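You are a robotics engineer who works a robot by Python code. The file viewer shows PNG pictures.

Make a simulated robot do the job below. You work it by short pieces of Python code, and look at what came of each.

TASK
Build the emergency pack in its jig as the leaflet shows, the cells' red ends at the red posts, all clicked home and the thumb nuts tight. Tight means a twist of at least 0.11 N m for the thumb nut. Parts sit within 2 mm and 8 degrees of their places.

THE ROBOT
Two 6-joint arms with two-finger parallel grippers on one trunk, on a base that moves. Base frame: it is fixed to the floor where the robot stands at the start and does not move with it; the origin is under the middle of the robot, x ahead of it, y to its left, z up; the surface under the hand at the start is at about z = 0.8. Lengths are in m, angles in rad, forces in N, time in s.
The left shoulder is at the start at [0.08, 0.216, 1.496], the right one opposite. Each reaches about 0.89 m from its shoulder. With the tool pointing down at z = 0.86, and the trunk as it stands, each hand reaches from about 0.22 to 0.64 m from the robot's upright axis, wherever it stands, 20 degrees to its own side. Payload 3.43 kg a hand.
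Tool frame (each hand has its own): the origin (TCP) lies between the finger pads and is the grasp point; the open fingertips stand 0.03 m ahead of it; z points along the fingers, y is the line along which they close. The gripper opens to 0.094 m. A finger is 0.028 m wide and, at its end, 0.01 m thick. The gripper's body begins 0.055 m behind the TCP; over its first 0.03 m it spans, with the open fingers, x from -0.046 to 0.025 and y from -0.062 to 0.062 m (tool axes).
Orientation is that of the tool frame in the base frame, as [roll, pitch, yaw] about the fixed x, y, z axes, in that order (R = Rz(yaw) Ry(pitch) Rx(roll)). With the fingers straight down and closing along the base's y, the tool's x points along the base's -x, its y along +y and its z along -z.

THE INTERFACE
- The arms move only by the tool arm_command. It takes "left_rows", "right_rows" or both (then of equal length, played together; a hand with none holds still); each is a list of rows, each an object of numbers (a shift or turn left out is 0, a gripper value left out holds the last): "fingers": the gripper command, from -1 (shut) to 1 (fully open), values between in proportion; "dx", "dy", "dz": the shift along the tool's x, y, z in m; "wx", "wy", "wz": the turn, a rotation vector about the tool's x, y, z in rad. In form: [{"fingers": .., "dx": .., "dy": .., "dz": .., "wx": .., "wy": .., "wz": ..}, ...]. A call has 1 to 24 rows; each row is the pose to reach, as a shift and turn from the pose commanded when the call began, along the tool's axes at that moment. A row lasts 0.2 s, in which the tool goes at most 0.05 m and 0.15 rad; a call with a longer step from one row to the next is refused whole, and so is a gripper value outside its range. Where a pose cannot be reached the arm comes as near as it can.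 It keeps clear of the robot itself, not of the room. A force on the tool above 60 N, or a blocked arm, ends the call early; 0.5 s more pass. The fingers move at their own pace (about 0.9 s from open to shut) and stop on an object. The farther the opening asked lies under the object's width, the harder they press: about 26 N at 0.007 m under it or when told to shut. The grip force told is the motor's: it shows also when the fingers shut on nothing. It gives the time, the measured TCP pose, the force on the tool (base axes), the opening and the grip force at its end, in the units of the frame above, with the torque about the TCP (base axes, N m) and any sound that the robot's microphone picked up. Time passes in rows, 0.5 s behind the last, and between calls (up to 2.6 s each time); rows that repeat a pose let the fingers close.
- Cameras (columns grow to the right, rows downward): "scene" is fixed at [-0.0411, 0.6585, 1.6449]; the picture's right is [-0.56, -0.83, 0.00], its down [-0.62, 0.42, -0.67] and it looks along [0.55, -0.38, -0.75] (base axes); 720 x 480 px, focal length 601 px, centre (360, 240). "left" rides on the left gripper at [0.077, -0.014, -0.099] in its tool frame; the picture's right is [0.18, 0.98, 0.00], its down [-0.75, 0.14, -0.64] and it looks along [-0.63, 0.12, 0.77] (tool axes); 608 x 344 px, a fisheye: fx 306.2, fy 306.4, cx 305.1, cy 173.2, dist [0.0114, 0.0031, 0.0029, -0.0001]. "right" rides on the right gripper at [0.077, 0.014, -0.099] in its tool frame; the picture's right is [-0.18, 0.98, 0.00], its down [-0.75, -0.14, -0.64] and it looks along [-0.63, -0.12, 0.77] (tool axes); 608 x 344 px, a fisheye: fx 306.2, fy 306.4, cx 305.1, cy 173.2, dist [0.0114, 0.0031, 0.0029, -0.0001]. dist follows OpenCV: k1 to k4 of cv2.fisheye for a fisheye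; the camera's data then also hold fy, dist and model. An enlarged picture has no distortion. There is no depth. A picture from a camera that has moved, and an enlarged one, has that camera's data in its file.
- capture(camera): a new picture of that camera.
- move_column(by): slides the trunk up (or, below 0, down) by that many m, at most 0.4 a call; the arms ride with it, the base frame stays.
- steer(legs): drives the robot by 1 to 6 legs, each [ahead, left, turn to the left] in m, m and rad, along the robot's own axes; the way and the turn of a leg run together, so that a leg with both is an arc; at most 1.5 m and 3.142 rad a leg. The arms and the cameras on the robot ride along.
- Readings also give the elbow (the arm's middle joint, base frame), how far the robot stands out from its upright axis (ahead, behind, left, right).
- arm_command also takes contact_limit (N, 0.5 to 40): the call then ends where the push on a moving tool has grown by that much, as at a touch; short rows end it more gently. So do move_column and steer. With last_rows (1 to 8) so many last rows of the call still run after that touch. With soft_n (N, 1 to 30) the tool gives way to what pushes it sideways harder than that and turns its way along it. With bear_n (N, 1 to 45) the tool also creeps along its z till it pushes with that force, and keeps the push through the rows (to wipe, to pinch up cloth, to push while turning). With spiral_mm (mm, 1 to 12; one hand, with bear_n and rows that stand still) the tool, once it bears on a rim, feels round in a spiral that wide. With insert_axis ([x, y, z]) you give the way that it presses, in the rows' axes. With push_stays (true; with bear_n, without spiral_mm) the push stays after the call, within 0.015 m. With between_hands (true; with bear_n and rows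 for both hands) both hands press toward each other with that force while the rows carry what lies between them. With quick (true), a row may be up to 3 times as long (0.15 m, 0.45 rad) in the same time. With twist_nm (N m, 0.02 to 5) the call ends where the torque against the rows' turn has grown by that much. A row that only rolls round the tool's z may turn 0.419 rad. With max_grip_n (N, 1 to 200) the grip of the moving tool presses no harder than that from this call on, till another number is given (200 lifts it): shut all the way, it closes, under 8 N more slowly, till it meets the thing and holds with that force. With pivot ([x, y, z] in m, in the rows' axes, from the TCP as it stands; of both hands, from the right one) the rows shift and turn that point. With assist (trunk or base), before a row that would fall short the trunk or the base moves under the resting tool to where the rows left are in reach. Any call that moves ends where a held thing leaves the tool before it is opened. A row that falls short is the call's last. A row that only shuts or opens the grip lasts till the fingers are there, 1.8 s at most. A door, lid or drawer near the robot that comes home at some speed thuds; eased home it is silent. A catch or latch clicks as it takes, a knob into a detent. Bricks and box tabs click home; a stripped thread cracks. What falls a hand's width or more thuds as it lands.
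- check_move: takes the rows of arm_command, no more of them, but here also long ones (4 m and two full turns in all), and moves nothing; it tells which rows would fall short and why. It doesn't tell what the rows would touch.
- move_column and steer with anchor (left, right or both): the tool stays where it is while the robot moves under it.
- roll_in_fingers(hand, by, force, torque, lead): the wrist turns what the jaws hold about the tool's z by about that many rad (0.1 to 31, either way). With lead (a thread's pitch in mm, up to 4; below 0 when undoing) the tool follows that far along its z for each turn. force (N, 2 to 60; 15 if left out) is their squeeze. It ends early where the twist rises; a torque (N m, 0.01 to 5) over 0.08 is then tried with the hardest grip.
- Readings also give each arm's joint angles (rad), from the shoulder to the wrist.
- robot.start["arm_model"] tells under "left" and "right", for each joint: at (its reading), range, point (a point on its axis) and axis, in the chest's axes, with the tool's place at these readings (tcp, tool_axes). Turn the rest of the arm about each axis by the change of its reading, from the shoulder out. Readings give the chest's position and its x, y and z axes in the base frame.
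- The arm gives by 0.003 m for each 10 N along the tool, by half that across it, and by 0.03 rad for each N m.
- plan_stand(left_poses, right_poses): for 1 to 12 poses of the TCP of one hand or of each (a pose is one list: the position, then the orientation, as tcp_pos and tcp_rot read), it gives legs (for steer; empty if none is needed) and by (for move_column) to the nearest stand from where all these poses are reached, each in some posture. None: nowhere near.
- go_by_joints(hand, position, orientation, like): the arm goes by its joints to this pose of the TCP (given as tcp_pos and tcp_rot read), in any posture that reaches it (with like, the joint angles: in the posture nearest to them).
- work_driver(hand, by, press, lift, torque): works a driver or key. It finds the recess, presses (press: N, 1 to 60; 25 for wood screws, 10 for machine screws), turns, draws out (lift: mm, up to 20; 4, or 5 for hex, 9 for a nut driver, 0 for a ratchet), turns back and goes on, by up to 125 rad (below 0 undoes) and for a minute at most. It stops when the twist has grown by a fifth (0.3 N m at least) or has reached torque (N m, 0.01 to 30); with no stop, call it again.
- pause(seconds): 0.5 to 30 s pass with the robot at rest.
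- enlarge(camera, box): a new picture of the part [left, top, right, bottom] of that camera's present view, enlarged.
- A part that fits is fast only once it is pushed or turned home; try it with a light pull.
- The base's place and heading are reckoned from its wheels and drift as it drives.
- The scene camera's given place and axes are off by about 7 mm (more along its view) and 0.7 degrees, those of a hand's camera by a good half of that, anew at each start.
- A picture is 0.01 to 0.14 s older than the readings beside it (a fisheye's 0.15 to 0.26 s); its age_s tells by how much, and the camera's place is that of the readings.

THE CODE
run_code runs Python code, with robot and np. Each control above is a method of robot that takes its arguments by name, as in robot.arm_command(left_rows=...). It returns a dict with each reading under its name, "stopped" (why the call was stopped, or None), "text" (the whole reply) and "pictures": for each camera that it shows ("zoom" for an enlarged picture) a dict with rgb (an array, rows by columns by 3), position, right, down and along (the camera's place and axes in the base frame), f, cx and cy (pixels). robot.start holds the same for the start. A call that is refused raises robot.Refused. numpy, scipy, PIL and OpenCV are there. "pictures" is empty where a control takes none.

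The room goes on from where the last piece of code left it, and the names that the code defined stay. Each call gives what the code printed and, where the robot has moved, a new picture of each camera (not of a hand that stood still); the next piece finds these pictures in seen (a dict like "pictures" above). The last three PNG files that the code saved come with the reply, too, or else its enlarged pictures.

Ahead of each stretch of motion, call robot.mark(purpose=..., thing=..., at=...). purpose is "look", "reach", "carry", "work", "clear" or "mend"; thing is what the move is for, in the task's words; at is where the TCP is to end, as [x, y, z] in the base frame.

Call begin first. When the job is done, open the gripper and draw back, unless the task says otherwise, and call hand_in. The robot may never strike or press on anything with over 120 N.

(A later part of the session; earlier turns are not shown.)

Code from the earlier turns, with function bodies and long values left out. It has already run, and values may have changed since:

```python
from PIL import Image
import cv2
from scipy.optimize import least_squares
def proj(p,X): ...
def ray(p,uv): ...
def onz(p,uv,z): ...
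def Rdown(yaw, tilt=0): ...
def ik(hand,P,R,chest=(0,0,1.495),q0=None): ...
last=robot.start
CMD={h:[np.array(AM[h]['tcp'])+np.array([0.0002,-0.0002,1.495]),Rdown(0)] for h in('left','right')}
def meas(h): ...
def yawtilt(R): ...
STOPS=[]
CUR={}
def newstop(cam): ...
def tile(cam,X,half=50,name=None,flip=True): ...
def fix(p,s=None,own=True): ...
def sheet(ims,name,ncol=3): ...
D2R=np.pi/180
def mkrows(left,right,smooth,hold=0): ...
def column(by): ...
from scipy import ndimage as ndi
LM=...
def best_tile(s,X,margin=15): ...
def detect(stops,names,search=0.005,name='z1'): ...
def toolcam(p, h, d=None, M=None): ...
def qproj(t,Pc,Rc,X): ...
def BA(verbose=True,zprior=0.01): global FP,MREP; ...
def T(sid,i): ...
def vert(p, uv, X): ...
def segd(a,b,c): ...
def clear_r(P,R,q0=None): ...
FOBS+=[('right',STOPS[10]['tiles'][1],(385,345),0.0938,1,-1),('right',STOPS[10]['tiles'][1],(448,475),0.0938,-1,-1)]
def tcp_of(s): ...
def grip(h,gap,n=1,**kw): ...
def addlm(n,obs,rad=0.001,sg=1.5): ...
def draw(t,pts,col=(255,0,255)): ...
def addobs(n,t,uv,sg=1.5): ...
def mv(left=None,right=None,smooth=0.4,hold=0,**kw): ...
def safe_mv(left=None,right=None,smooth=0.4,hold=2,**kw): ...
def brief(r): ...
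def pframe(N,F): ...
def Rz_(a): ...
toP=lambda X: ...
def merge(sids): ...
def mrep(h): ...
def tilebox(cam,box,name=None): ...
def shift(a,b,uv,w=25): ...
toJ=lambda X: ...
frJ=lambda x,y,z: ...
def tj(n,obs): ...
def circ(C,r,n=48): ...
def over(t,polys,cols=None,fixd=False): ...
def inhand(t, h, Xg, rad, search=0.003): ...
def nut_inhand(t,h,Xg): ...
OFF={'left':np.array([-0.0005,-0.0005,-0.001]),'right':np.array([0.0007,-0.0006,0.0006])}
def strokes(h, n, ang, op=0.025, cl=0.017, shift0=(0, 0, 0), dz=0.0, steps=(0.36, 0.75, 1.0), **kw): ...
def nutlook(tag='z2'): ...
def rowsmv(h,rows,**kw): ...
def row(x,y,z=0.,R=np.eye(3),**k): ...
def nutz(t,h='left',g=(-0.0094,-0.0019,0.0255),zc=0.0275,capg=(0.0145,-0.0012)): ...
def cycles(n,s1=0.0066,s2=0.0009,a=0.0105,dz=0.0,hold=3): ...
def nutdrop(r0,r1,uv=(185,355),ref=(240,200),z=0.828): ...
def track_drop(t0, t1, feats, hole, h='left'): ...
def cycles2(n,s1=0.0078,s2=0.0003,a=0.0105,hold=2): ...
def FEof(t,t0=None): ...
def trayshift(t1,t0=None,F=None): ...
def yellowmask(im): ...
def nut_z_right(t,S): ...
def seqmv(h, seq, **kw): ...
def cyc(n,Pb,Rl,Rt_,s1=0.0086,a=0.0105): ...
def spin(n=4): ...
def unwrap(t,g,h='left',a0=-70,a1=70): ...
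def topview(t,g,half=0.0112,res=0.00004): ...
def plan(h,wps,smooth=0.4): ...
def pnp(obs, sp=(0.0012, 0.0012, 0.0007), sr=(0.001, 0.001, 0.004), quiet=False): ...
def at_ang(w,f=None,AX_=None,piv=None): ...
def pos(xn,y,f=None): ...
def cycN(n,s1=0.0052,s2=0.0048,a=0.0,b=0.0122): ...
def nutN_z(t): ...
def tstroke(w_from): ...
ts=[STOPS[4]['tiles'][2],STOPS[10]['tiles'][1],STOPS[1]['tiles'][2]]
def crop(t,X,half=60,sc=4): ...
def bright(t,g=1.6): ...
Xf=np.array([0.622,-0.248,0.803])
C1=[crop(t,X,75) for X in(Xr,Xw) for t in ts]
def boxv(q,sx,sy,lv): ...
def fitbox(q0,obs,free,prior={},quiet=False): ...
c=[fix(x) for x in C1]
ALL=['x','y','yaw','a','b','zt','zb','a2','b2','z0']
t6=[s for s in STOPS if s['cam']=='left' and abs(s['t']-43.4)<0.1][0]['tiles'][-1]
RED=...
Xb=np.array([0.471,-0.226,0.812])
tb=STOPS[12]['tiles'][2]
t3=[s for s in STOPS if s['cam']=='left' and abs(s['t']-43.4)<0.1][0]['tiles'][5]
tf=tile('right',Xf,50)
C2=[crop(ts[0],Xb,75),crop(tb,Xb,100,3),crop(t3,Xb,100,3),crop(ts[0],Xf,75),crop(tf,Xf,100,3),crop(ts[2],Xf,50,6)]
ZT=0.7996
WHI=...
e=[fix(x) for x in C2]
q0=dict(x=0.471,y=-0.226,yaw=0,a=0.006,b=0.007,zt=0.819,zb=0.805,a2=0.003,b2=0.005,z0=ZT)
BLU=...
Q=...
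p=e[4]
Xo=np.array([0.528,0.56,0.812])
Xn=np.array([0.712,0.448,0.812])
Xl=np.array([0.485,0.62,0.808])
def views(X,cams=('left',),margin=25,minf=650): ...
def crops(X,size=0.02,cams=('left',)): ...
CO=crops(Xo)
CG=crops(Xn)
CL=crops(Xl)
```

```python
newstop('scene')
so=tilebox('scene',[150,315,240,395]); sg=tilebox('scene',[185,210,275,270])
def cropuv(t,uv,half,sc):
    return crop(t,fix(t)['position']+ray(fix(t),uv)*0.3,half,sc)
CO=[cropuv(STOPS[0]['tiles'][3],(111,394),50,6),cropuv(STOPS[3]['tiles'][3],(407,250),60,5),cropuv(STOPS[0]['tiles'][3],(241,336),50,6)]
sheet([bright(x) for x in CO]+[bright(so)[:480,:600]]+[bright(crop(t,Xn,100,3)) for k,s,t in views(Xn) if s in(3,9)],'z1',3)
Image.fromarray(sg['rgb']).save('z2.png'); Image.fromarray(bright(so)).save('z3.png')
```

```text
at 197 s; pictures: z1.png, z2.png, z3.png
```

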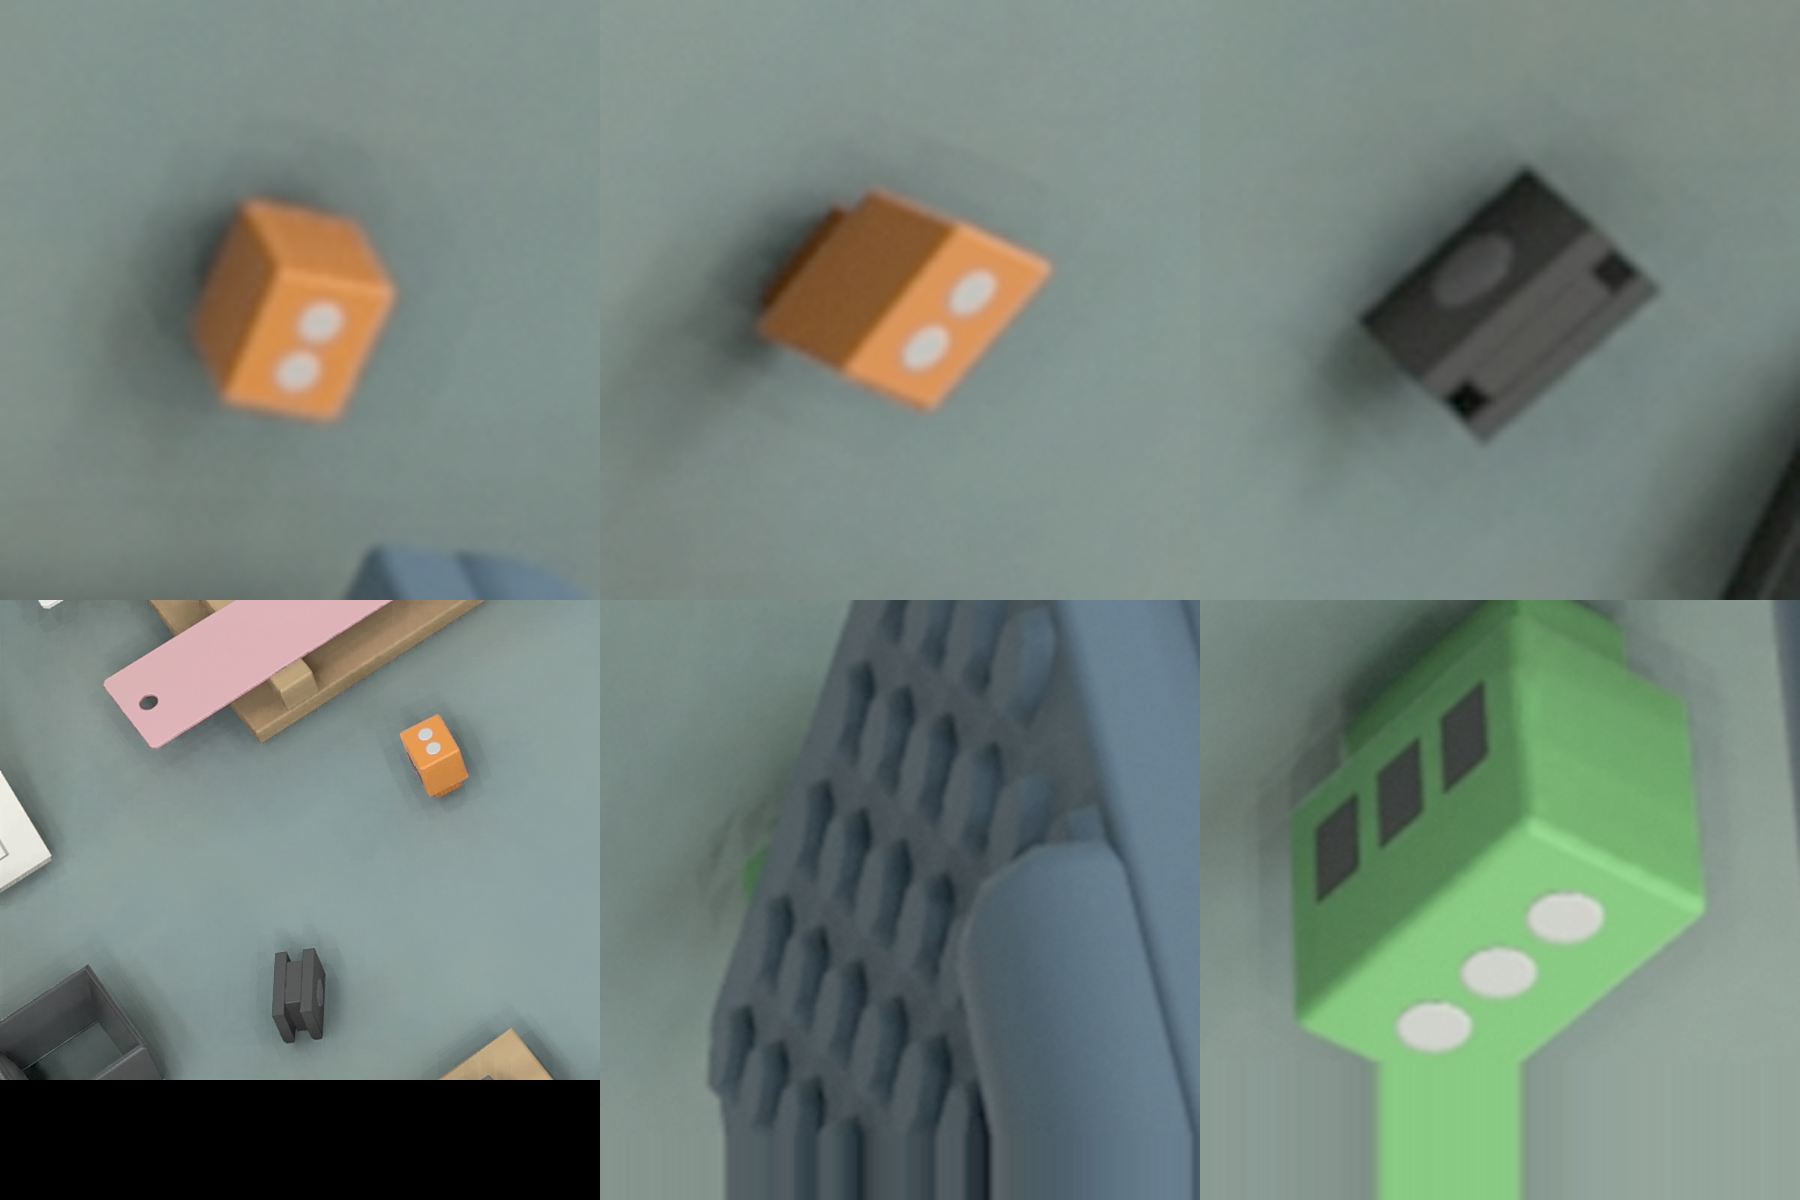

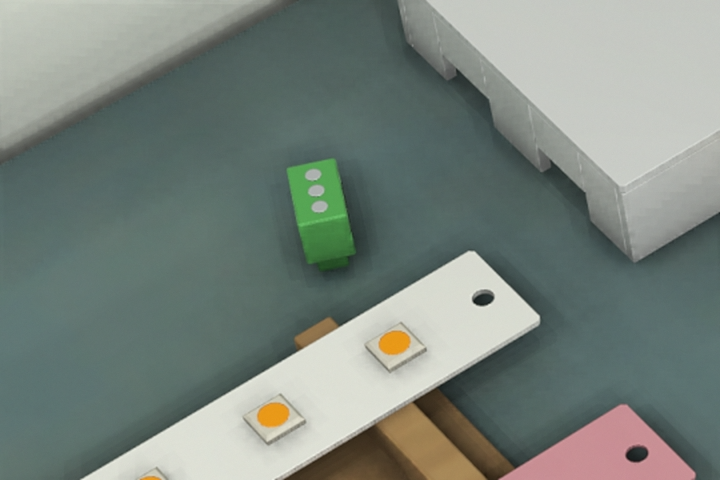

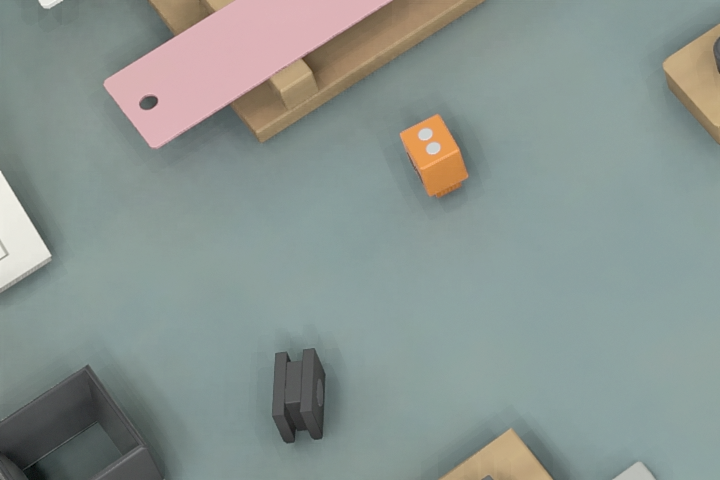

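```python
p=fix(CO[1]); a,b=onz(p,(973-600,292),0.8187),onz(p,(925-600,347),0.8187); print('orange',a,b,np.degrees(np.arctan2(*(b-a)[[1,0]])))
p=fix(CO[0]); a0,b0=onz(p,(320,322),0.8187),onz(p,(298,372),0.8187); print('orange',a0,b0,np.degrees(np.arctan2(*(b0-a0)[[1,0]])))
ORA=dict(BLU); ORA.update(x=(a[0]+b[0])/2,y=(a[1]+b[1])/2,yaw=np.arctan2(*(b-a)[[1,0]])-np.pi/2)
tg_=[crop(t,Xn,100,3) for k,s,t in views(Xn) if s==9][0]; p=fix(tg_)
a,b=onz(p,(1566-1200,918-600),0.8187),onz(p,(1434-1200,1027-600),0.8187); print('green',a,b,np.degrees(np.arctan2(*(b-a)[[1,0]])))
GRN=dict(BLU); GRN.update(x=(a[0]+b[0])/2,y=(a[1]+b[1])/2,yaw=np.arctan2(*(b-a)[[1,0]])+np.pi/2,b=BLU['b']+0.0026,b2=BLU['b2']+0.0026)
print(ORA,GRN)
p=fix(CO[2]); print('grommet L',[onz(p,u,0.815) for u in[(397,224),(461,289),(285,443),(225,380)]])
print(last['left joints allow a turn about the tool\'s z of'] if 'left joints allow a turn about the tool\'s z of' in last else '')
ch=np.array(last['chest position'])
for nm,P,y in [('orange',(ORA['x'],ORA['y'],0.843),ORA['yaw']/D2R-90),('orange',(ORA['x'],ORA['y'],0.843),ORA['yaw']/D2R+90),('green',(GRN['x'],GRN['y'],0.843),GRN['yaw']/D2R-90),('green',(GRN['x'],GRN['y'],0.843),GRN['yaw']/D2R+90),('sock',(0.472,-0.09,0.86),-82.5),('sock',(0.472,-0.09,0.86),97.5)]:
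    print(nm,round(y,1),*ik('left',np.array(P),Rdown(y*D2R),ch))
```

```text
orange [0.5171 0.5685 0.8187] [0.5223 0.5683 0.8187] -1.9521106468112748
orange [0.5163 0.5691 0.8187] [0.5216 0.5691 0.8187] 0.6144442849493406
green [0.7047 0.4482 0.8187] [0.7146 0.445  0.8187] -17.58717709043827
{'x': np.float64(0.519692170279887), 'y': np.float64(0.5683634307686629), 'yaw': np.float64(-1.6048670849449895), 'a': np.float64(0.005553941279805501), 'b': np.float64(0.006789082604726641), 'zt': np.float64(0.8184558936599832), 'zb': np.float64(0.8048069079694093), 'a2': np.float64(0.0035122886599318233), 'b2': np.float64(0.004721893842695844), 'z0': np.float64(0.7996048934983161)} {'x': np.float64(0.7096651679679661), 'y': np.float64(0.4465983418896975), 'yaw': np.float64(1.2638421804354323), 'a': np.float64(0.005553941279805501), 'b': np.float64(0.00938908260472664), 'zt': np.float64(0.8184558936599832), 'zb': np.float64(0.8048069079694093), 'a2': np.float64(0.0035122886599318233), 'b2': np.float64(0.007321893842695844), 'z0': np.float64(0.7996048934983161)}
grommet L [array([0.4647, 0.6257, 0.815 ]), array([0.469 , 0.6344, 0.815 ]), array([0.4849, 0.6269, 0.815 ]), array([0.4804, 0.6186, 0.815 ])]
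[2.094, -3.84]
orange -182.0 [ 0.6587  0.3171  0.      1.3975 -0.0001 -1.7149  2.4488] 2.694482475469499e-09 [0.2669 0.3727 1.0391]
orange -2.0 [ 0.6587  0.3175  0.      1.397  -0.0001 -1.7147 -0.6928] 2.016875234477495e-10 [0.267  0.3728 1.0391]
green -17.6 [ 0.286   0.7568  0.      0.6582 -0.     -1.4152 -0.5929] 5.417869163616515e-09 [0.4142 0.3598 1.1338]
green 162.4 [ 0.2859  0.7561  0.      0.6595 -0.     -1.4159  2.5488] 5.703342116098758e-13 [0.4141 0.3597 1.1336]
sock -82.5 [-0.8567  0.3927  0.      1.3375  0.0002 -1.7302 -0.5831] 3.0954884487194397e-10 [0.2629 0.1514 1.0512]
sock 97.5 [-0.8568  0.3923  0.      1.338   0.0002 -1.7304  2.5585] 1.1941141694919327e-09 [0.2628 0.1515 1.0511]
at 197 s; pictures: none, as the robot has not moved
```

```python
ACTIVE=['left','right']
CMD['left']=[np.array(last['left_tcp_pos']),Rdown(yawtilt(meas('left')[1])[0]*D2R)]
robot.mark(purpose='clear',thing='second thumb nut',at=[0.469,-0.068,0.895])
grip('left',0.025)
Rr=Rdown(RED['yaw']-np.pi/2); GR=np.array([0.004,0,0.024]); tr=np.array([RED['x'],RED['y'],RED['zt']])-Rr@GR
Ro=Rdown(ORA['yaw']+np.pi/2); P0=CMD['left'][0]
Lw=[dict(P=(P0[0],P0[1],0.89),v=0.12),dict(P=(0.50,0.2,0.895),R=Rdown(-55*D2R),v=0.23),dict(P=(ORA['x'],ORA['y']-0.01,0.875),R=Ro,v=0.23),dict(P=(ORA['x'],ORA['y'],0.862),v=0.08)]
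Rw=[dict(P=(0.47,-0.27,0.9),R=Rdown(-15*D2R),w=0.7),dict(P=tr+[0,0,0.04],R=Rr,w=0.7,gap=0.024),dict(P=tr+[0,0,0.015]+OFF['right'],v=0.07)]
for P,y in[((0.47,-0.27,0.9),-15),((0.485,-0.265,0.895),-40),(tr+[0,0,0.04],-111)]: print(clear_r(P,Rdown(y*D2R)))
robot.mark(purpose='reach',thing='red plug-in part',at=list(np.round(tr,4)))
seqs,a=mkrows(Lw,Rw,0.4,1); print([len(v) for v in a.values()])
r=safe_mv(Lw,Rw,hold=1)
```

```text
t 198.1 stopped: None
  left [ 0.4693 -0.0682  0.852 ] ypr [-97.49  -0.11  -0.15] d_cmd mm [ 0.4 -0.2 -0.5] F [-0.5, 0.8, 1.0] T [-0.01, -0.01, 0.01] gap 0.0252 grip 0.0
  right [ 0.4438 -0.284   0.9163] ypr [19.92 -4.87  0.03] d_cmd mm [-1.2  1.   1.3] F [-1.0, 0.0, -0.4] T [-0.01, 0.01, -0.04] gap 0.0302 grip 0.0
{'ikerr': np.float64(0.0), 'q': array([ 0.36, -0.  ,  0.  ,  1.99, -0.  , -1.99, -0.1 ]), 'fore': np.float64(0.092), 'elbow': np.float64(0.16), 'wrist_wall': np.float64(0.12), 'body_wall': np.float64(0.041), 'body_frame': np.float64(0.107)}
{'ikerr': np.float64(0.0), 'q': array([ 0.33,  0.03,  0.  ,  1.94, -0.  , -1.97,  0.37]), 'fore': np.float64(0.097), 'elbow': np.float64(0.153), 'wrist_wall': np.float64(0.123), 'body_wall': np.float64(0.044), 'body_frame': np.float64(0.146)}
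{'ikerr': np.float64(0.0), 'q': array([ 0.28,  0.12,  0.  ,  1.79, -0.  , -1.91,  1.66]), 'fore': np.float64(0.106), 'elbow': np.float64(0.133), 'wrist_wall': np.float64(0.126), 'body_wall': np.float64(0.055), 'body_frame': np.float64(0.175)}
[22, 22]
t 203.2 stopped: None
  left [0.5203 0.5679 0.86  ] ypr [-1.92  0.06 -0.32] d_cmd mm [ 0.6 -0.5 -2. ] F [0.5, -0.4, 0.2] T [0.02, -0.02, 0.03] gap 0.0252 grip 0.0
  right [ 0.5262 -0.2565  0.8578] ypr [-111.42   -0.23    0.09] d_cmd mm [-1.5  0.3 -0. ] F [0.6, 0.4, 0.4] T [0.0, -0.02, 0.02] gap 0.0241 grip 0.0
at 203 s; pictures: scene, right, left
```

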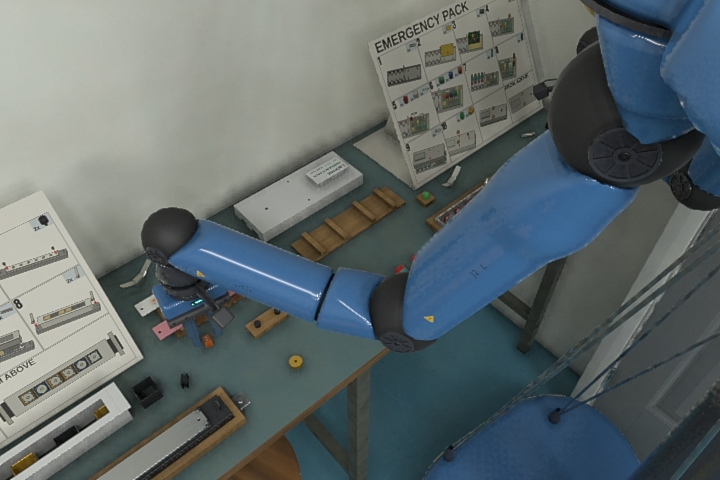

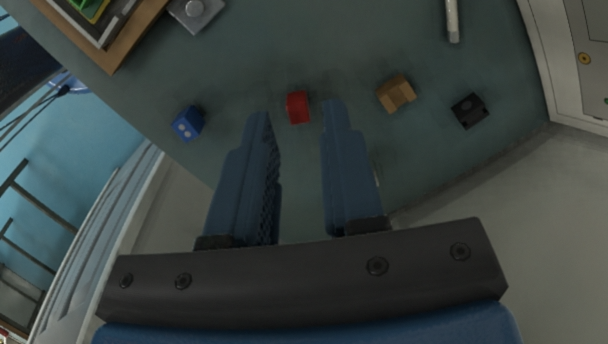

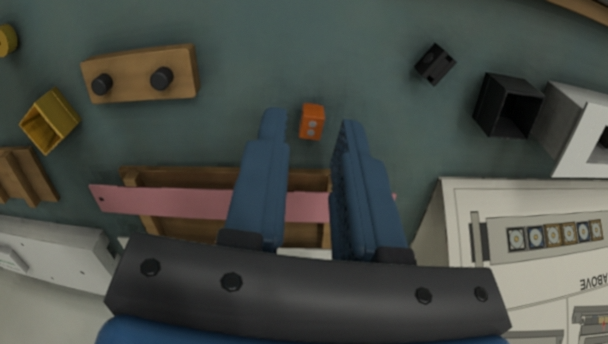

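```python
ra=tilebox('right',[248,60,348,160]); rb=tilebox('right',[420,60,520,160]); rc=tilebox('right',[140,70,240,170]); rd=tilebox('right',[400,0,500,80]); re_=tilebox('right',[380,60,608,260])
lg=tilebox('left',[385,15,485,115]); lo=tilebox('left',[262,70,362,170])
sheet([bright(ra,1.3),bright(rb,2),bright(rc,1.3),bright(rd,1.3),bright(re_,1.5),bright(lg,2)],'z2',3)
```

```text
at 203 s; pictures: z2.png
```

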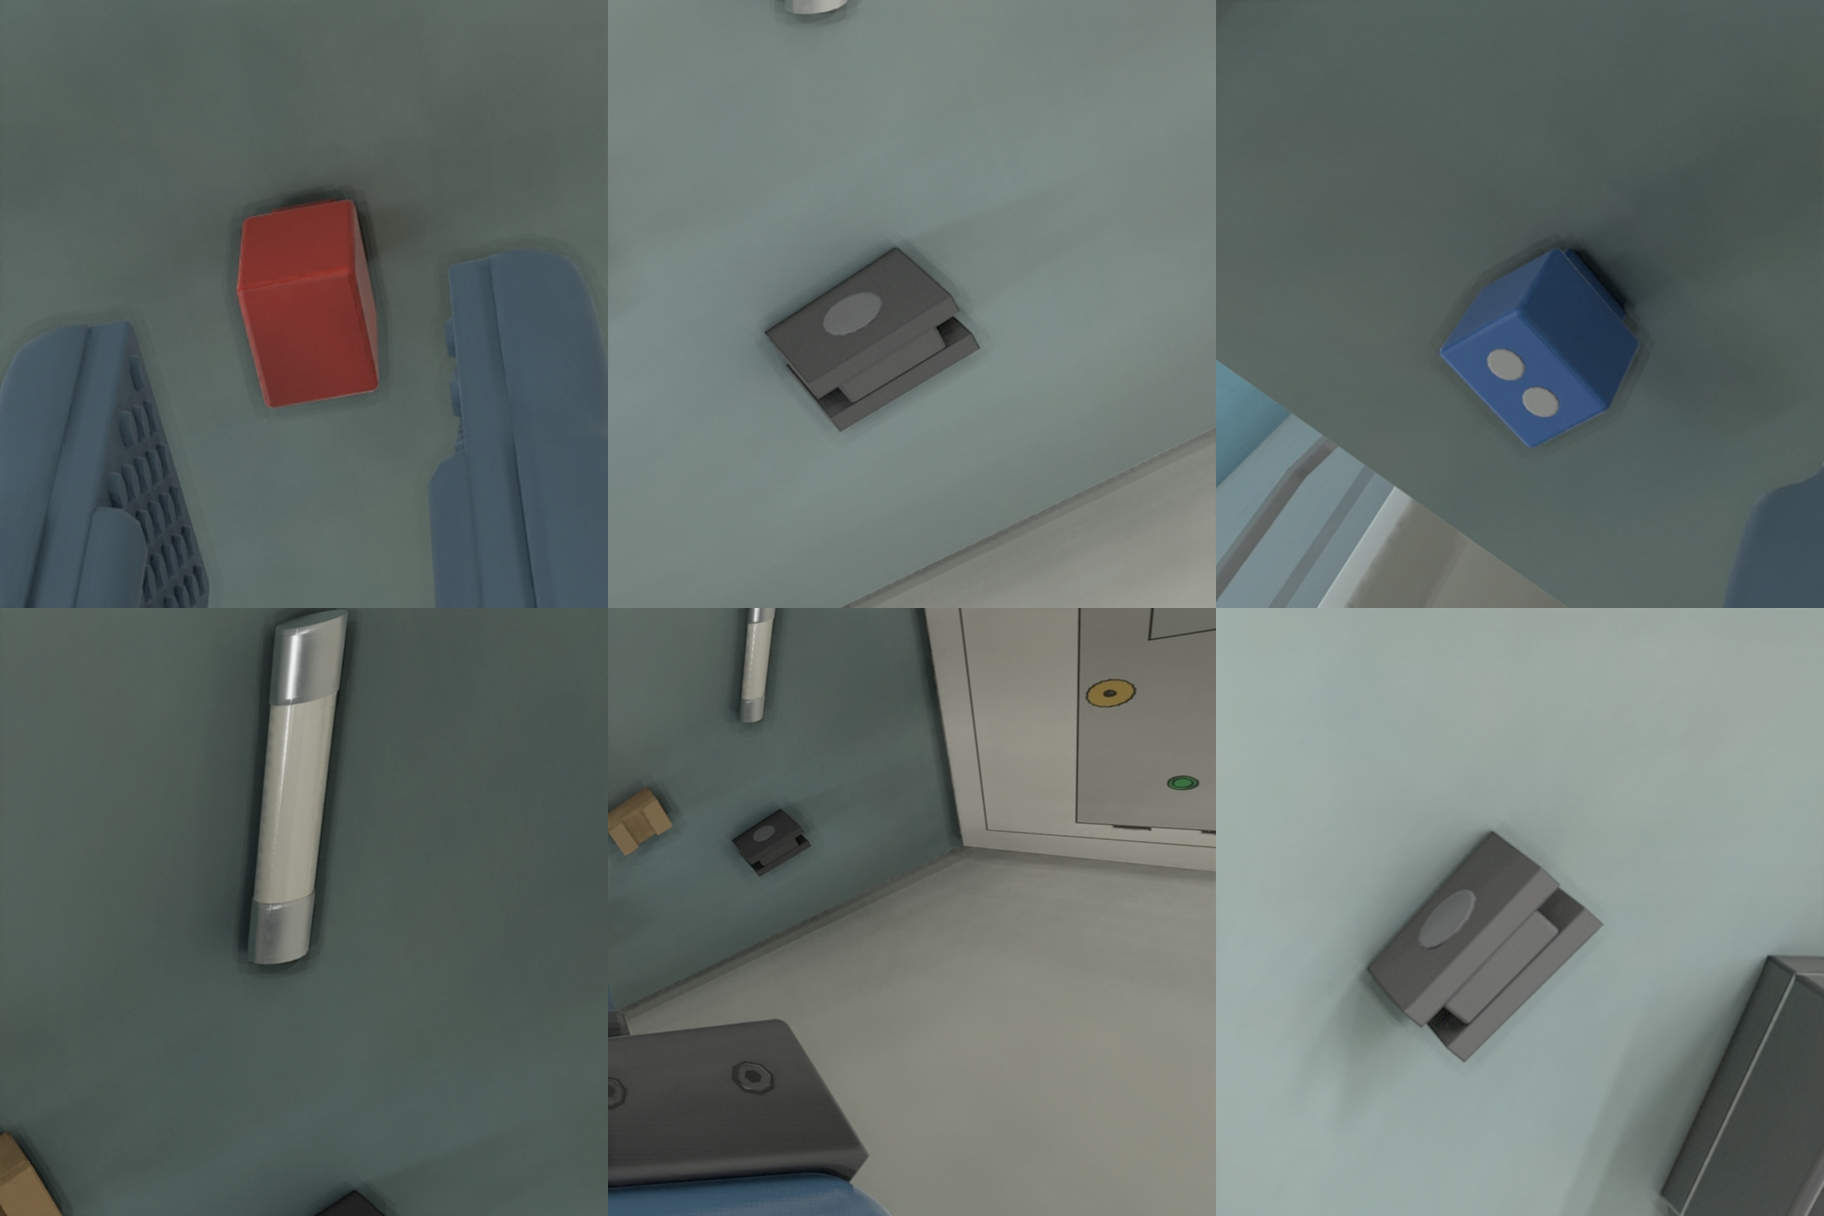

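```python
addobs('blu1',rc,(324,402),1); addobs('blu2',rc,(289,364),1)
FOBS+=[('right',ra,(132,322),0.0241,1,-1),('right',ra,(449,265),0.0241,1,1)]
tL=tilebox('left',[50,150,150,250]); cand=detect([CUR['left']],['pink'],0.004,'z3'); print([(c[0],c[4]-LM[c[0]][0]) for c in cand])
BA(1)
JC,JY=pframe(LM['studN'][0],LM['studF'][0]); JC=JC.copy(); JC[2]=0; print(JC,JY/D2R,LM['blu1'][0],LM['blu2'][0],[ (n,toJ(LM[n][0])) for n in('studN','studF','pilN','pilF','cap')])
FL=np.diag([-1.,1,-1])
def handcam(t,h):
    q=dict(toolcam(t,h))
    for k in('position','right','down','along'): q[k]=FL@q[k]
    return q
def edgefit(p,segs_of,x0,sig,search=(14,6,3),step=0.0008,show=None,col=None,quiet=False,minfrac=0.3):
    # segs_of(x): list of 3D segments; fits x to colour edges, with a prior of sig round x0
    f=ndi.gaussian_filter(np.sqrt(p['rgb'].astype(float)+4)*16,(1.0,1.0,0)); H,W=f.shape[:2]
    x=np.array(x0,float); x0=x.copy(); sig=np.array(sig,float)
    ns=[max(3,int(np.linalg.norm(b-a)/step)) for a,b in segs_of(x)]
    def pts(x): return np.concatenate([a+(b-a)*np.linspace(0.12,0.88,n)[:,None] for (a,b),n in zip(segs_of(x),ns)])
    def dirs(x): return np.concatenate([np.repeat(((b-a)/np.linalg.norm(b-a))[None],n,0) for (a,b),n in zip(segs_of(x),ns)])
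    for S in search:
        X=pts(x); U=proj(p,X); Tn=proj(p,X+dirs(x)*1e-4)-U; Nn=np.c_[-Tn[:,1],Tn[:,0]]; Nn/=np.linalg.norm(Nn,axis=1)[:,None]
        o=np.arange(-S-1,S+1.01,0.5); C=U[:,None]+o[None,:,None]*Nn[:,None]
        V=np.stack([ndi.map_coordinates(f[...,k],[C[...,1],C[...,0]],order=1,mode='nearest') for k in range(3)],-1)
        G=np.linalg.norm(V[:,4:]-V[:,:-4],axis=-1); oo=o[2:-2]
        k=np.argmax(G*np.exp(-0.5*(oo/(1.2*S))**2),1); g=G[np.arange(len(k)),k]; tgt=U+oo[k][:,None]*Nn
        ok=(g>3)&(U[:,0]>2)&(U[:,0]<W-3)&(U[:,1]>2)&(U[:,1]<H-3); w=np.minimum(g/12,1)*ok
        s=least_squares(lambda x:np.r_[w*np.sum((proj(p,pts(x))-tgt)*Nn,1),(x-x0)/sig*2],x,x_scale=sig,loss='cauchy',f_scale=max(S/4,1)); x=s.x
    e=np.abs(np.sum((proj(p,pts(x))-tgt)*Nn,1)); fr=np.mean((e<1.5)&ok)
    if not quiet: print('fit',np.round(x*1000,2),'inliers %.2f'%fr)
    im=bright(p,1.4).copy()
    for a,b in segs_of(x):
        uv=proj(p,np.array([a,b])); cv2.polylines(im,[np.round(uv*16).astype(np.int32)],False,(255,255,0),1,cv2.LINE_AA,4)
    return x,fr,im
def boxsegs(q,cam,skip_lv=True):
    # edges of the body that face the camera
    C=np.array([q['x'],q['y'],0]); d=Rz_(q['yaw']).T@(cam-C); V=lambda *l:boxv(q,*l)
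    S=[(V(-1,-1,0),V(-1,1,0)),(V(-1,1,0),V(1,1,0)),(V(1,1,0),V(1,-1,0)),(V(1,-1,0),V(-1,-1,0))]
    return S,d
def partsegs(q0,cam):
    d=Rz_(q0['yaw']).T@(cam-np.array([q0['x'],q0['y'],0])); E=[((-1,-1,0),(-1,1,0)),((-1,1,0),(1,1,0)),((1,1,0),(1,-1,0)),((1,-1,0),(-1,-1,0))]
    if abs(d[0])>q0['a']+0.02: s=int(np.sign(d[0])); E+=[((s,-1,1),(s,1,1)),((s,-1,0),(s,-1,1)),((s,1,0),(s,1,1))]
    if abs(d[1])>q0['b']+0.02: s=int(np.sign(d[1])); E+=[((-1,s,1),(1,s,1)),((-1,s,0),(-1,s,1)),((1,s,0),(1,s,1))]
    def segs(x):
        q=dict(q0); dz=x[2]-q0['zt']; q.update(x=x[0],y=x[1],yaw=x[3],zt=x[2],zb=q0['zb']+dz)
        return [(boxv(q,*a),boxv(q,*b)) for a,b in E]
    return segs
def part_in_hand(t,h,part,guess,sig=(0.002,0.002,0.0007,0.05),**kw):
    q=dict(part); dz=guess[2]-q['zt']; q.update(x=guess[0],y=guess[1],yaw=guess[3],zt=guess[2],zb=q['zb']+dz)
    p=handcam(t,h); return edgefit(p,partsegs(q,p['position']),guess,sig,**kw)
def w2h(s,part):
    P,R=tcp_of(s); Rh=R@FL; X=Rh.T@(np.array([part['x'],part['y'],part['zt']])-P); return np.r_[X,part['yaw']-yawtilt(R)[0]*D2R]
g=w2h(CUR['right'],RED); print(g)
x,fr,im=part_in_hand(ra,'right',RED,g,search=(25,10,4)); 
g2=w2h(CUR['left'],ORA); print(g2); x2,fr2,im2=part_in_hand(lo,'left',ORA,g2,search=(25,10,4)); sheet([im,im2],'z1',2)
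```

```text
[('pink', array([ 0.0015, -0.0012,  0.    ]))]
left delta [-1.72 -7.23  2.68 -1.62 -5.01 -1.5 ] sd [0.26 0.33 0.5  2.14 1.59 1.08]
right delta [ 1.83 -4.29  1.47 -7.1   1.85 -1.52] sd [0.28 0.37 0.5  2.28 1.64 1.31]
scene delta [0. 0. 0. 0. 0. 0.] sd [ 7.5  7.5  7.5 12.5 12.5 12.5]
finger [13.9331  0.8358]
left cam in tool [ 80.9357 -16.7282 -93.9456]
right cam in tool [ 78.41    16.7189 -96.2239]
rms 0.8946860063079962 big: [('pilN', 14, array([-0.3,  2.5])), ('pilN', 14, array([-1.3,  2.5])), ('h1c', 14, array([ 1.3, -4.6])), ('tr1', 3, array([-3. , -0.6])), ('tr3', 3, array([ 2.9, -1. ])), ('pipe', 14, array([1.2, 5.2])), ('grnFL', 13, array([-4.5, -0.2])), ('grnFL', 3, array([-3.1, -1.6])), ('finger', 'left', array([-0.9, -5.5])), ('finger', 'left', array([-2.6,  6.9])), ('finger', 'left', array([ 1.4, -4.6])), ('finger', 'right', array([-0.5, -8.7])), ('finger', 'right', array([1.7, 3.9])), ('finger', 'right', array([-1.2, -3. ]))]
[ 0.5031 -0.0959  0.    ] 7.537626167128299 [ 0.4707 -0.2294  0.8186] [ 0.4711 -0.2241  0.8186] [('studN', array([-28.12,  35.15, 822.98])), ('studF', array([ 28.12, -35.15, 822.94])), ('pilN', array([-34.08,  59.24, 850.89])), ('pilF', array([ 33.78,  58.96, 850.99])), ('cap', array([ 28.81, -11.24, 827.18]))]
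[-0.004  -0.0005 -0.0399  1.5676]
fit [  -7.21    0.37  -33.6  1568.89] inliers 0.76
[-0.0004  0.0008 -0.0408 -1.5707]
fit [   -2.17     0.49   -36.97 -1539.05] inliers 0.72
at 203 s; pictures: z3.png, z1.png
```

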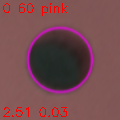

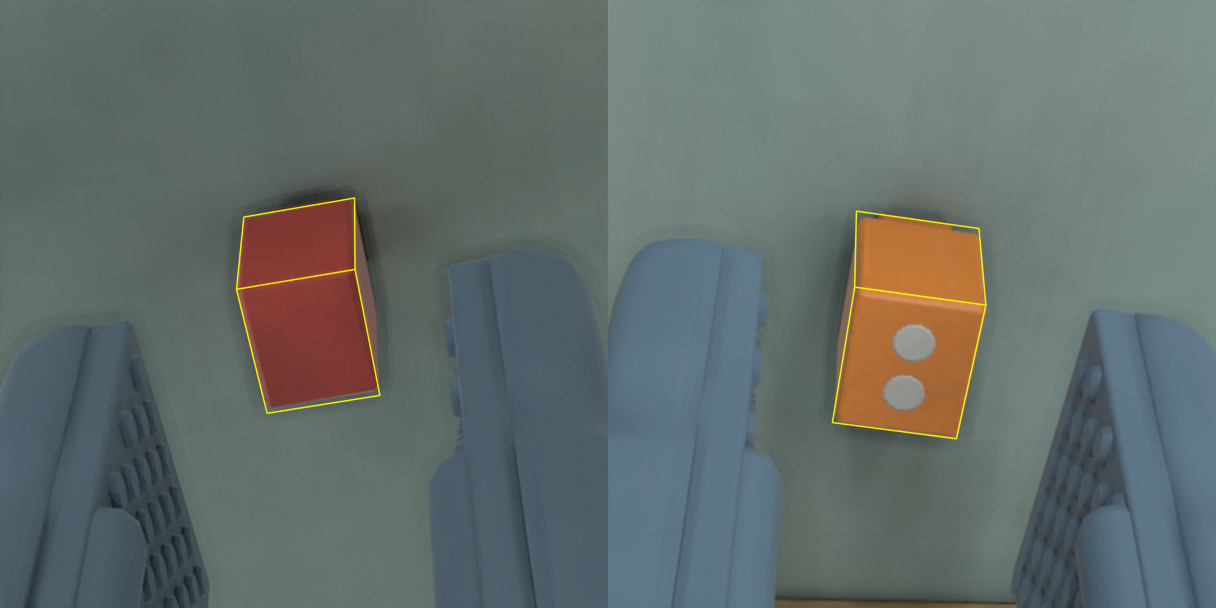

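```python
def chroma(p,lum=0.15):
    f=np.log(p['rgb'].astype(float)+12); m=f.mean(-1,keepdims=True); g=(f-m)*150+m*150*lum
    q=dict(p); q['feat']=g; return q
import inspect
def edgefit(p,segs_of,x0,sig,search=(14,6,3),step=0.0008,quiet=False,lum=0.15):
    f=ndi.gaussian_filter(chroma(p,lum)['feat'],(1.0,1.0,0)); H,W=f.shape[:2]
    x=np.array(x0,float); x0=x.copy(); sig=np.array(sig,float); fre=sig>0
    ns=[max(3,int(np.linalg.norm(b-a)/step)) for a,b in segs_of(x)]
    def pts(x): return np.concatenate([a+(b-a)*np.linspace(0.12,0.88,n)[:,None] for (a,b),n in zip(segs_of(x),ns)])
    def dirs(x): return np.concatenate([np.repeat(((b-a)/np.linalg.norm(b-a))[None],n,0) for (a,b),n in zip(segs_of(x),ns)])
    def full(y): z=x0.copy(); z[fre]=y; return z
    for S in search:
        X=pts(x); U=proj(p,X); Tn=proj(p,X+dirs(x)*1e-4)-U; Nn=np.c_[-Tn[:,1],Tn[:,0]]; Nn/=np.linalg.norm(Nn,axis=1)[:,None]
        o=np.arange(-S-1,S+1.01,0.5); C=U[:,None]+o[None,:,None]*Nn[:,None]
        V=np.stack([ndi.map_coordinates(f[...,k],[C[...,1],C[...,0]],order=1,mode='nearest') for k in range(3)],-1)
        G=np.linalg.norm(V[:,4:]-V[:,:-4],axis=-1); oo=o[2:-2]
        k=np.argmax(G*np.exp(-0.5*(oo/(1.2*S))**2),1); g=G[np.arange(len(k)),k]; tgt=U+oo[k][:,None]*Nn
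        ok=(g>3)&(U[:,0]>2)&(U[:,0]<W-3)&(U[:,1]>2)&(U[:,1]<H-3); w=np.minimum(g/25,1)*ok
        s=least_squares(lambda y:np.r_[w*np.sum((proj(p,pts(full(y)))-tgt)*Nn,1),(y-x0[fre])/sig[fre]*2],x[fre],x_scale=sig[fre],loss='cauchy',f_scale=max(S/3,1.5)); x=full(s.x)
    e=np.abs(np.sum((proj(p,pts(x))-tgt)*Nn,1)); fr=np.mean((e<2)&ok)
    if not quiet: print('fit',np.round(x[:3]*1000,2),np.round(x[3:]/D2R,2),'inliers %.2f'%fr)
    im=bright(p,1.4).copy()
    for a,b in segs_of(x):
        uv=proj(p,np.array([a,b])); cv2.polylines(im,[np.round(uv*16).astype(np.int32)],False,(255,255,0),1,cv2.LINE_AA,4)
    return x,fr,im
def part_in_hand(t,h,part,guess,sig=(0.002,0.002,0,0.05),**kw):
    q=dict(part); dz=guess[2]-q['zt']; q.update(x=guess[0],y=guess[1],yaw=guess[3],zt=guess[2],zb=q['zb']+dz)
    p=handcam(t,h); return edgefit(p,partsegs(q,p['position']),guess,sig,**kw)
x,fr,im=part_in_hand(ra,'right',RED,g,search=(25,10,4)); 
x2,fr2,im2=part_in_hand(lo,'left',ORA,g2,search=(25,10,4)); sheet([im,im2],'z1',2)
```

```text
fit [ -4.13  -0.54 -39.9 ] [88.56] inliers 0.66
fit [  0.18   1.11 -40.76] [-88.37] inliers 0.90
at 203 s; pictures: z1.png
```

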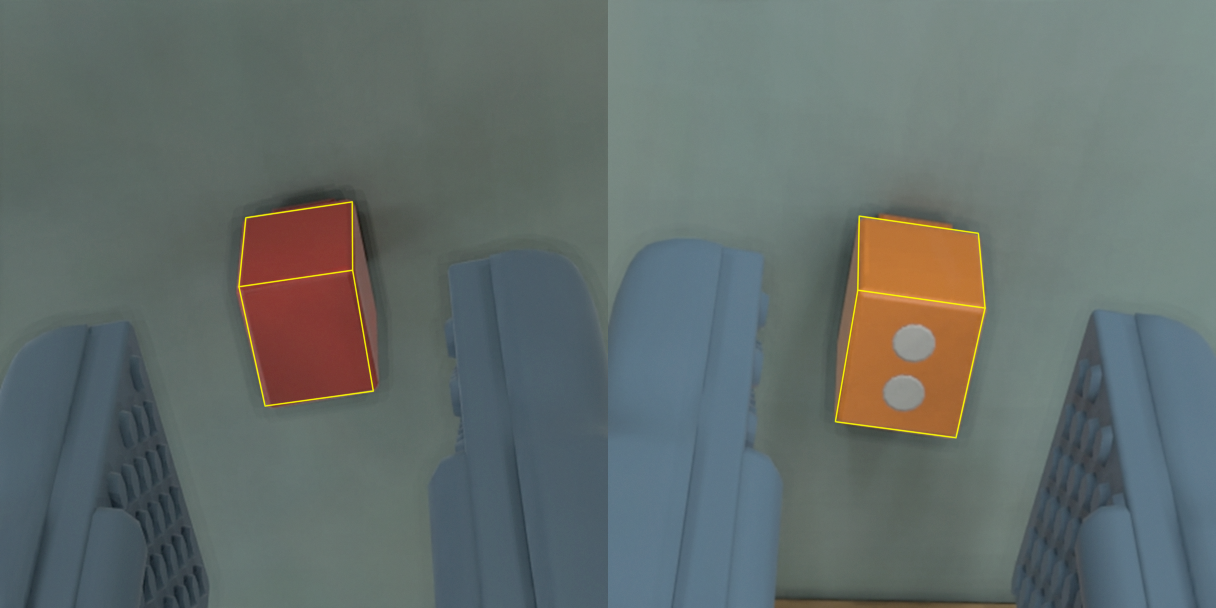

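```python
ims=[robot.capture(camera=c)['pictures'][c]['rgb'] for c in ['scene','left','right']]
for c,i in zip(['scene','left','right'],ims): Image.fromarray(i).save('now_'+c+'.png')
import os; print([f for f in os.listdir('.') if 'leaf' in f or 'lf' in f][:30]); print(os.getcwd())
```

```text
[]
/workdir/runs/start0
at 203 s; pictures: now_scene.png, now_left.png, now_right.png
```

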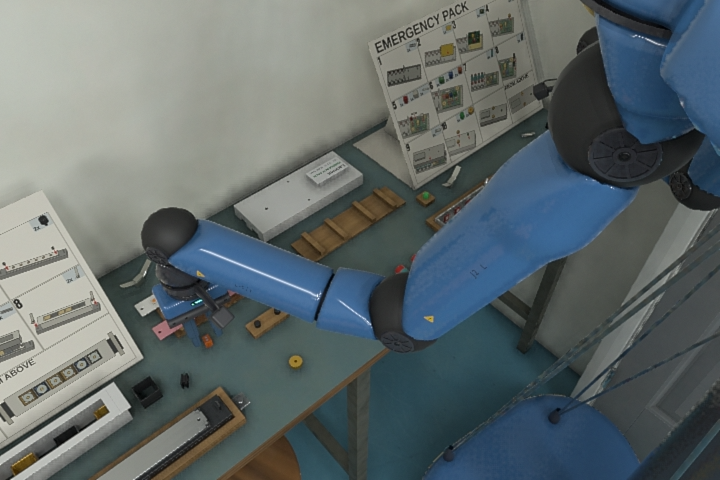

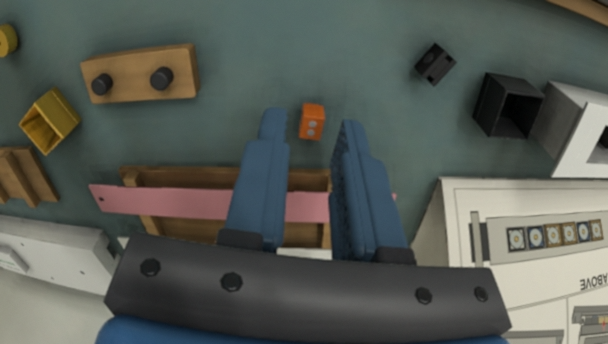

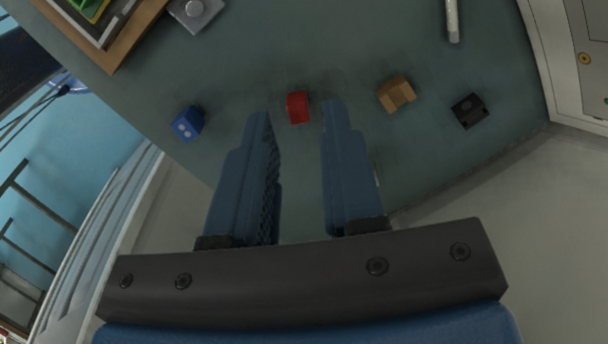

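```python
P,R=CMD['right']
Pg=P+R@np.array([0.0001,-0.0005,0.0159])
robot.mark(purpose='reach',thing='red part',at=[float(v) for v in Pg])
r=mv(right=[dict(P=Pg,R=R,v=0.05)],hold=1)
r=grip('right',0)
s=newstop('right')
t=tilebox('right',[240,55,360,175]); 
x,fr,im=part_in_hand(t,'right',RED,[-0.004,0.0,-0.024,np.pi/2])
sheet([bright(t,1.4),im],'a',2)
```

```text
t 204.4 stopped: None
  left [0.5203 0.5679 0.8601] ypr [-1.92  0.06 -0.32] d_cmd mm [ 0.6 -0.5 -1.9] F [-1.1, -0.3, 0.2] T [-0.01, 0.0, 0.01] gap 0.0252 grip 0.1
  right [ 0.5268 -0.2558  0.842 ] ypr [-111.42   -0.23    0.09] d_cmd mm [-0.5  0.7  0.1] F [0.2, 0.4, 0.6] T [0.01, 0.04, 0.0] gap 0.0241 grip 0.1
t 205.2 stopped: None
  left [0.5203 0.5679 0.86  ] ypr [-1.92  0.06 -0.32] d_cmd mm [ 0.6 -0.5 -2. ] F [0.8, 0.1, -0.3] T [0.04, 0.01, -0.01] gap 0.0252 grip 0.0
  right [ 0.5271 -0.2558  0.8417] ypr [-111.42   -0.23    0.09] d_cmd mm [-0.2  0.7 -0.2] F [-0.3, -1.6, -0.7] T [0.02, -0.03, -0.02] gap 0.0095 grip 26.0
fit [ -3.7   -0.18 -24.  ] [92.02] inliers 0.66
at 205 s; pictures: scene, right, a.png
```

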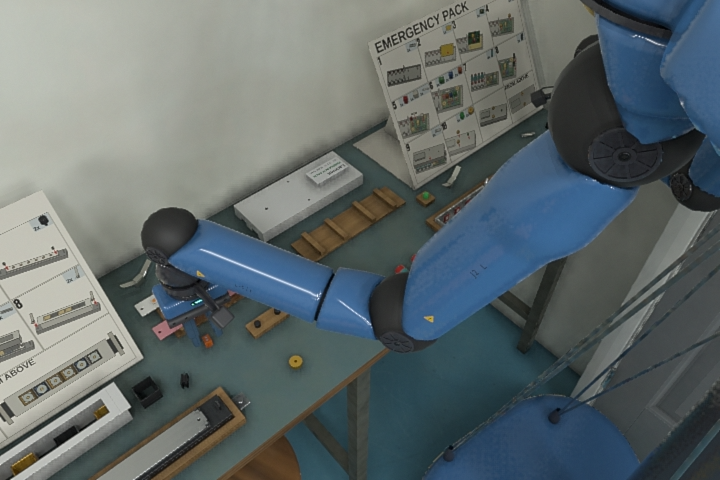

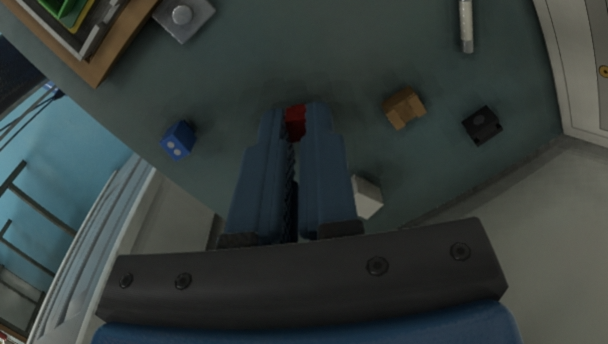

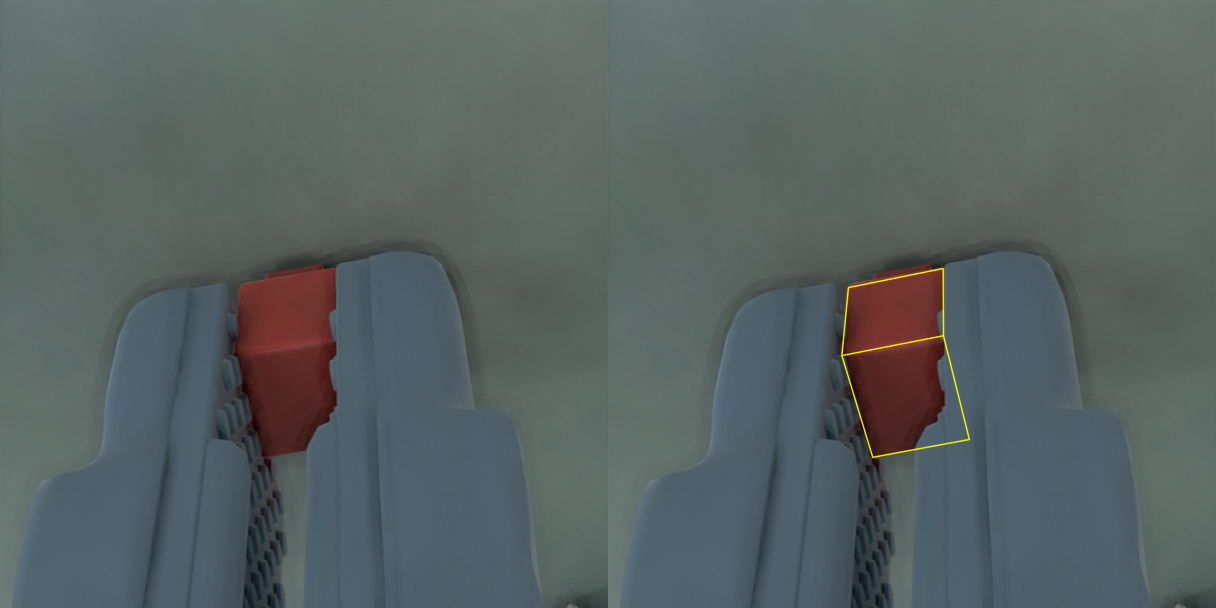

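```python
RIN=np.array([0.0037,0.0,0.024])
P,R=CMD['right']
Rp=Rdown(JY-np.pi/2)
S_red=frJ(2.6,35.4,0); 
Ph=S_red-Rp@np.array([RIN[0],RIN[1],0]); Ph[2]=0.885
print(Ph,clear_r(Ph,Rp))
robot.mark(purpose='carry',thing='red part',at=[float(Ph[0]),float(Ph[1]),0.8595])
r=safe_mv(right=[dict(P=P+[0,0,0.03],R=R,v=0.1),dict(P=np.array([0.520,-0.20,0.888]),R=Rdown(-102*D2R),v=0.18),dict(P=Ph,R=Rp,v=0.18)])
def rect(cx,cy,a,b,z,yaw=0): 
    c,s_=np.cos(yaw),np.sin(yaw)
    return np.array([frJ(cx+c*sx*a-s_*sy*b,cy+s_*sx*a+c*sy*b,z) for sx,sy in[(-1,-1),(-1,1),(1,1),(1,-1),(-1,-1)]])
print(JC)
t=tile('right',frJ(2.6,35.4,822.1),half=50); t2=tile('right',frJ(2.6,35.4,822.1),half=110)
polys=[rect(2.6,35.4,5.5,6.2,822.1),rect(-29.2,9.7,5.7,7,822.1),rect(-29.2,-9,5.7,7,822.1)]
sheet([bright(t,1.4),over(t,polys),bright(t2,1.4),over(t2,polys)],'a',2)
```

```text
[ 0.5016 -0.0641  0.885 ] {'ikerr': np.float64(0.0), 'q': array([-0.24,  0.04,  0.  ,  1.89,  0.  , -1.94,  1.68]), 'fore': np.float64(0.171), 'elbow': np.float64(0.175), 'wrist_wall': np.float64(0.32), 'body_wall': np.float64(0.273), 'body_frame': np.float64(0.243)}
t 207.5 stopped: None
  left [0.5202 0.5678 0.8601] ypr [-1.92  0.06 -0.32] d_cmd mm [ 0.5 -0.6 -1.9] F [-0.3, -0.4, -0.4] T [0.02, -0.02, -0.03] gap 0.0252 grip 0.1
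  right [ 0.5005 -0.0644  0.8838] ypr [-82.48   0.06   0.09] d_cmd mm [-1.1 -0.3 -1.2] F [0.5, 0.6, 0.3] T [0.02, 0.01, 0.01] gap 0.0095 grip 25.7
[ 0.5031 -0.0959  0.    ]
at 208 s; pictures: scene, right, a.png
```

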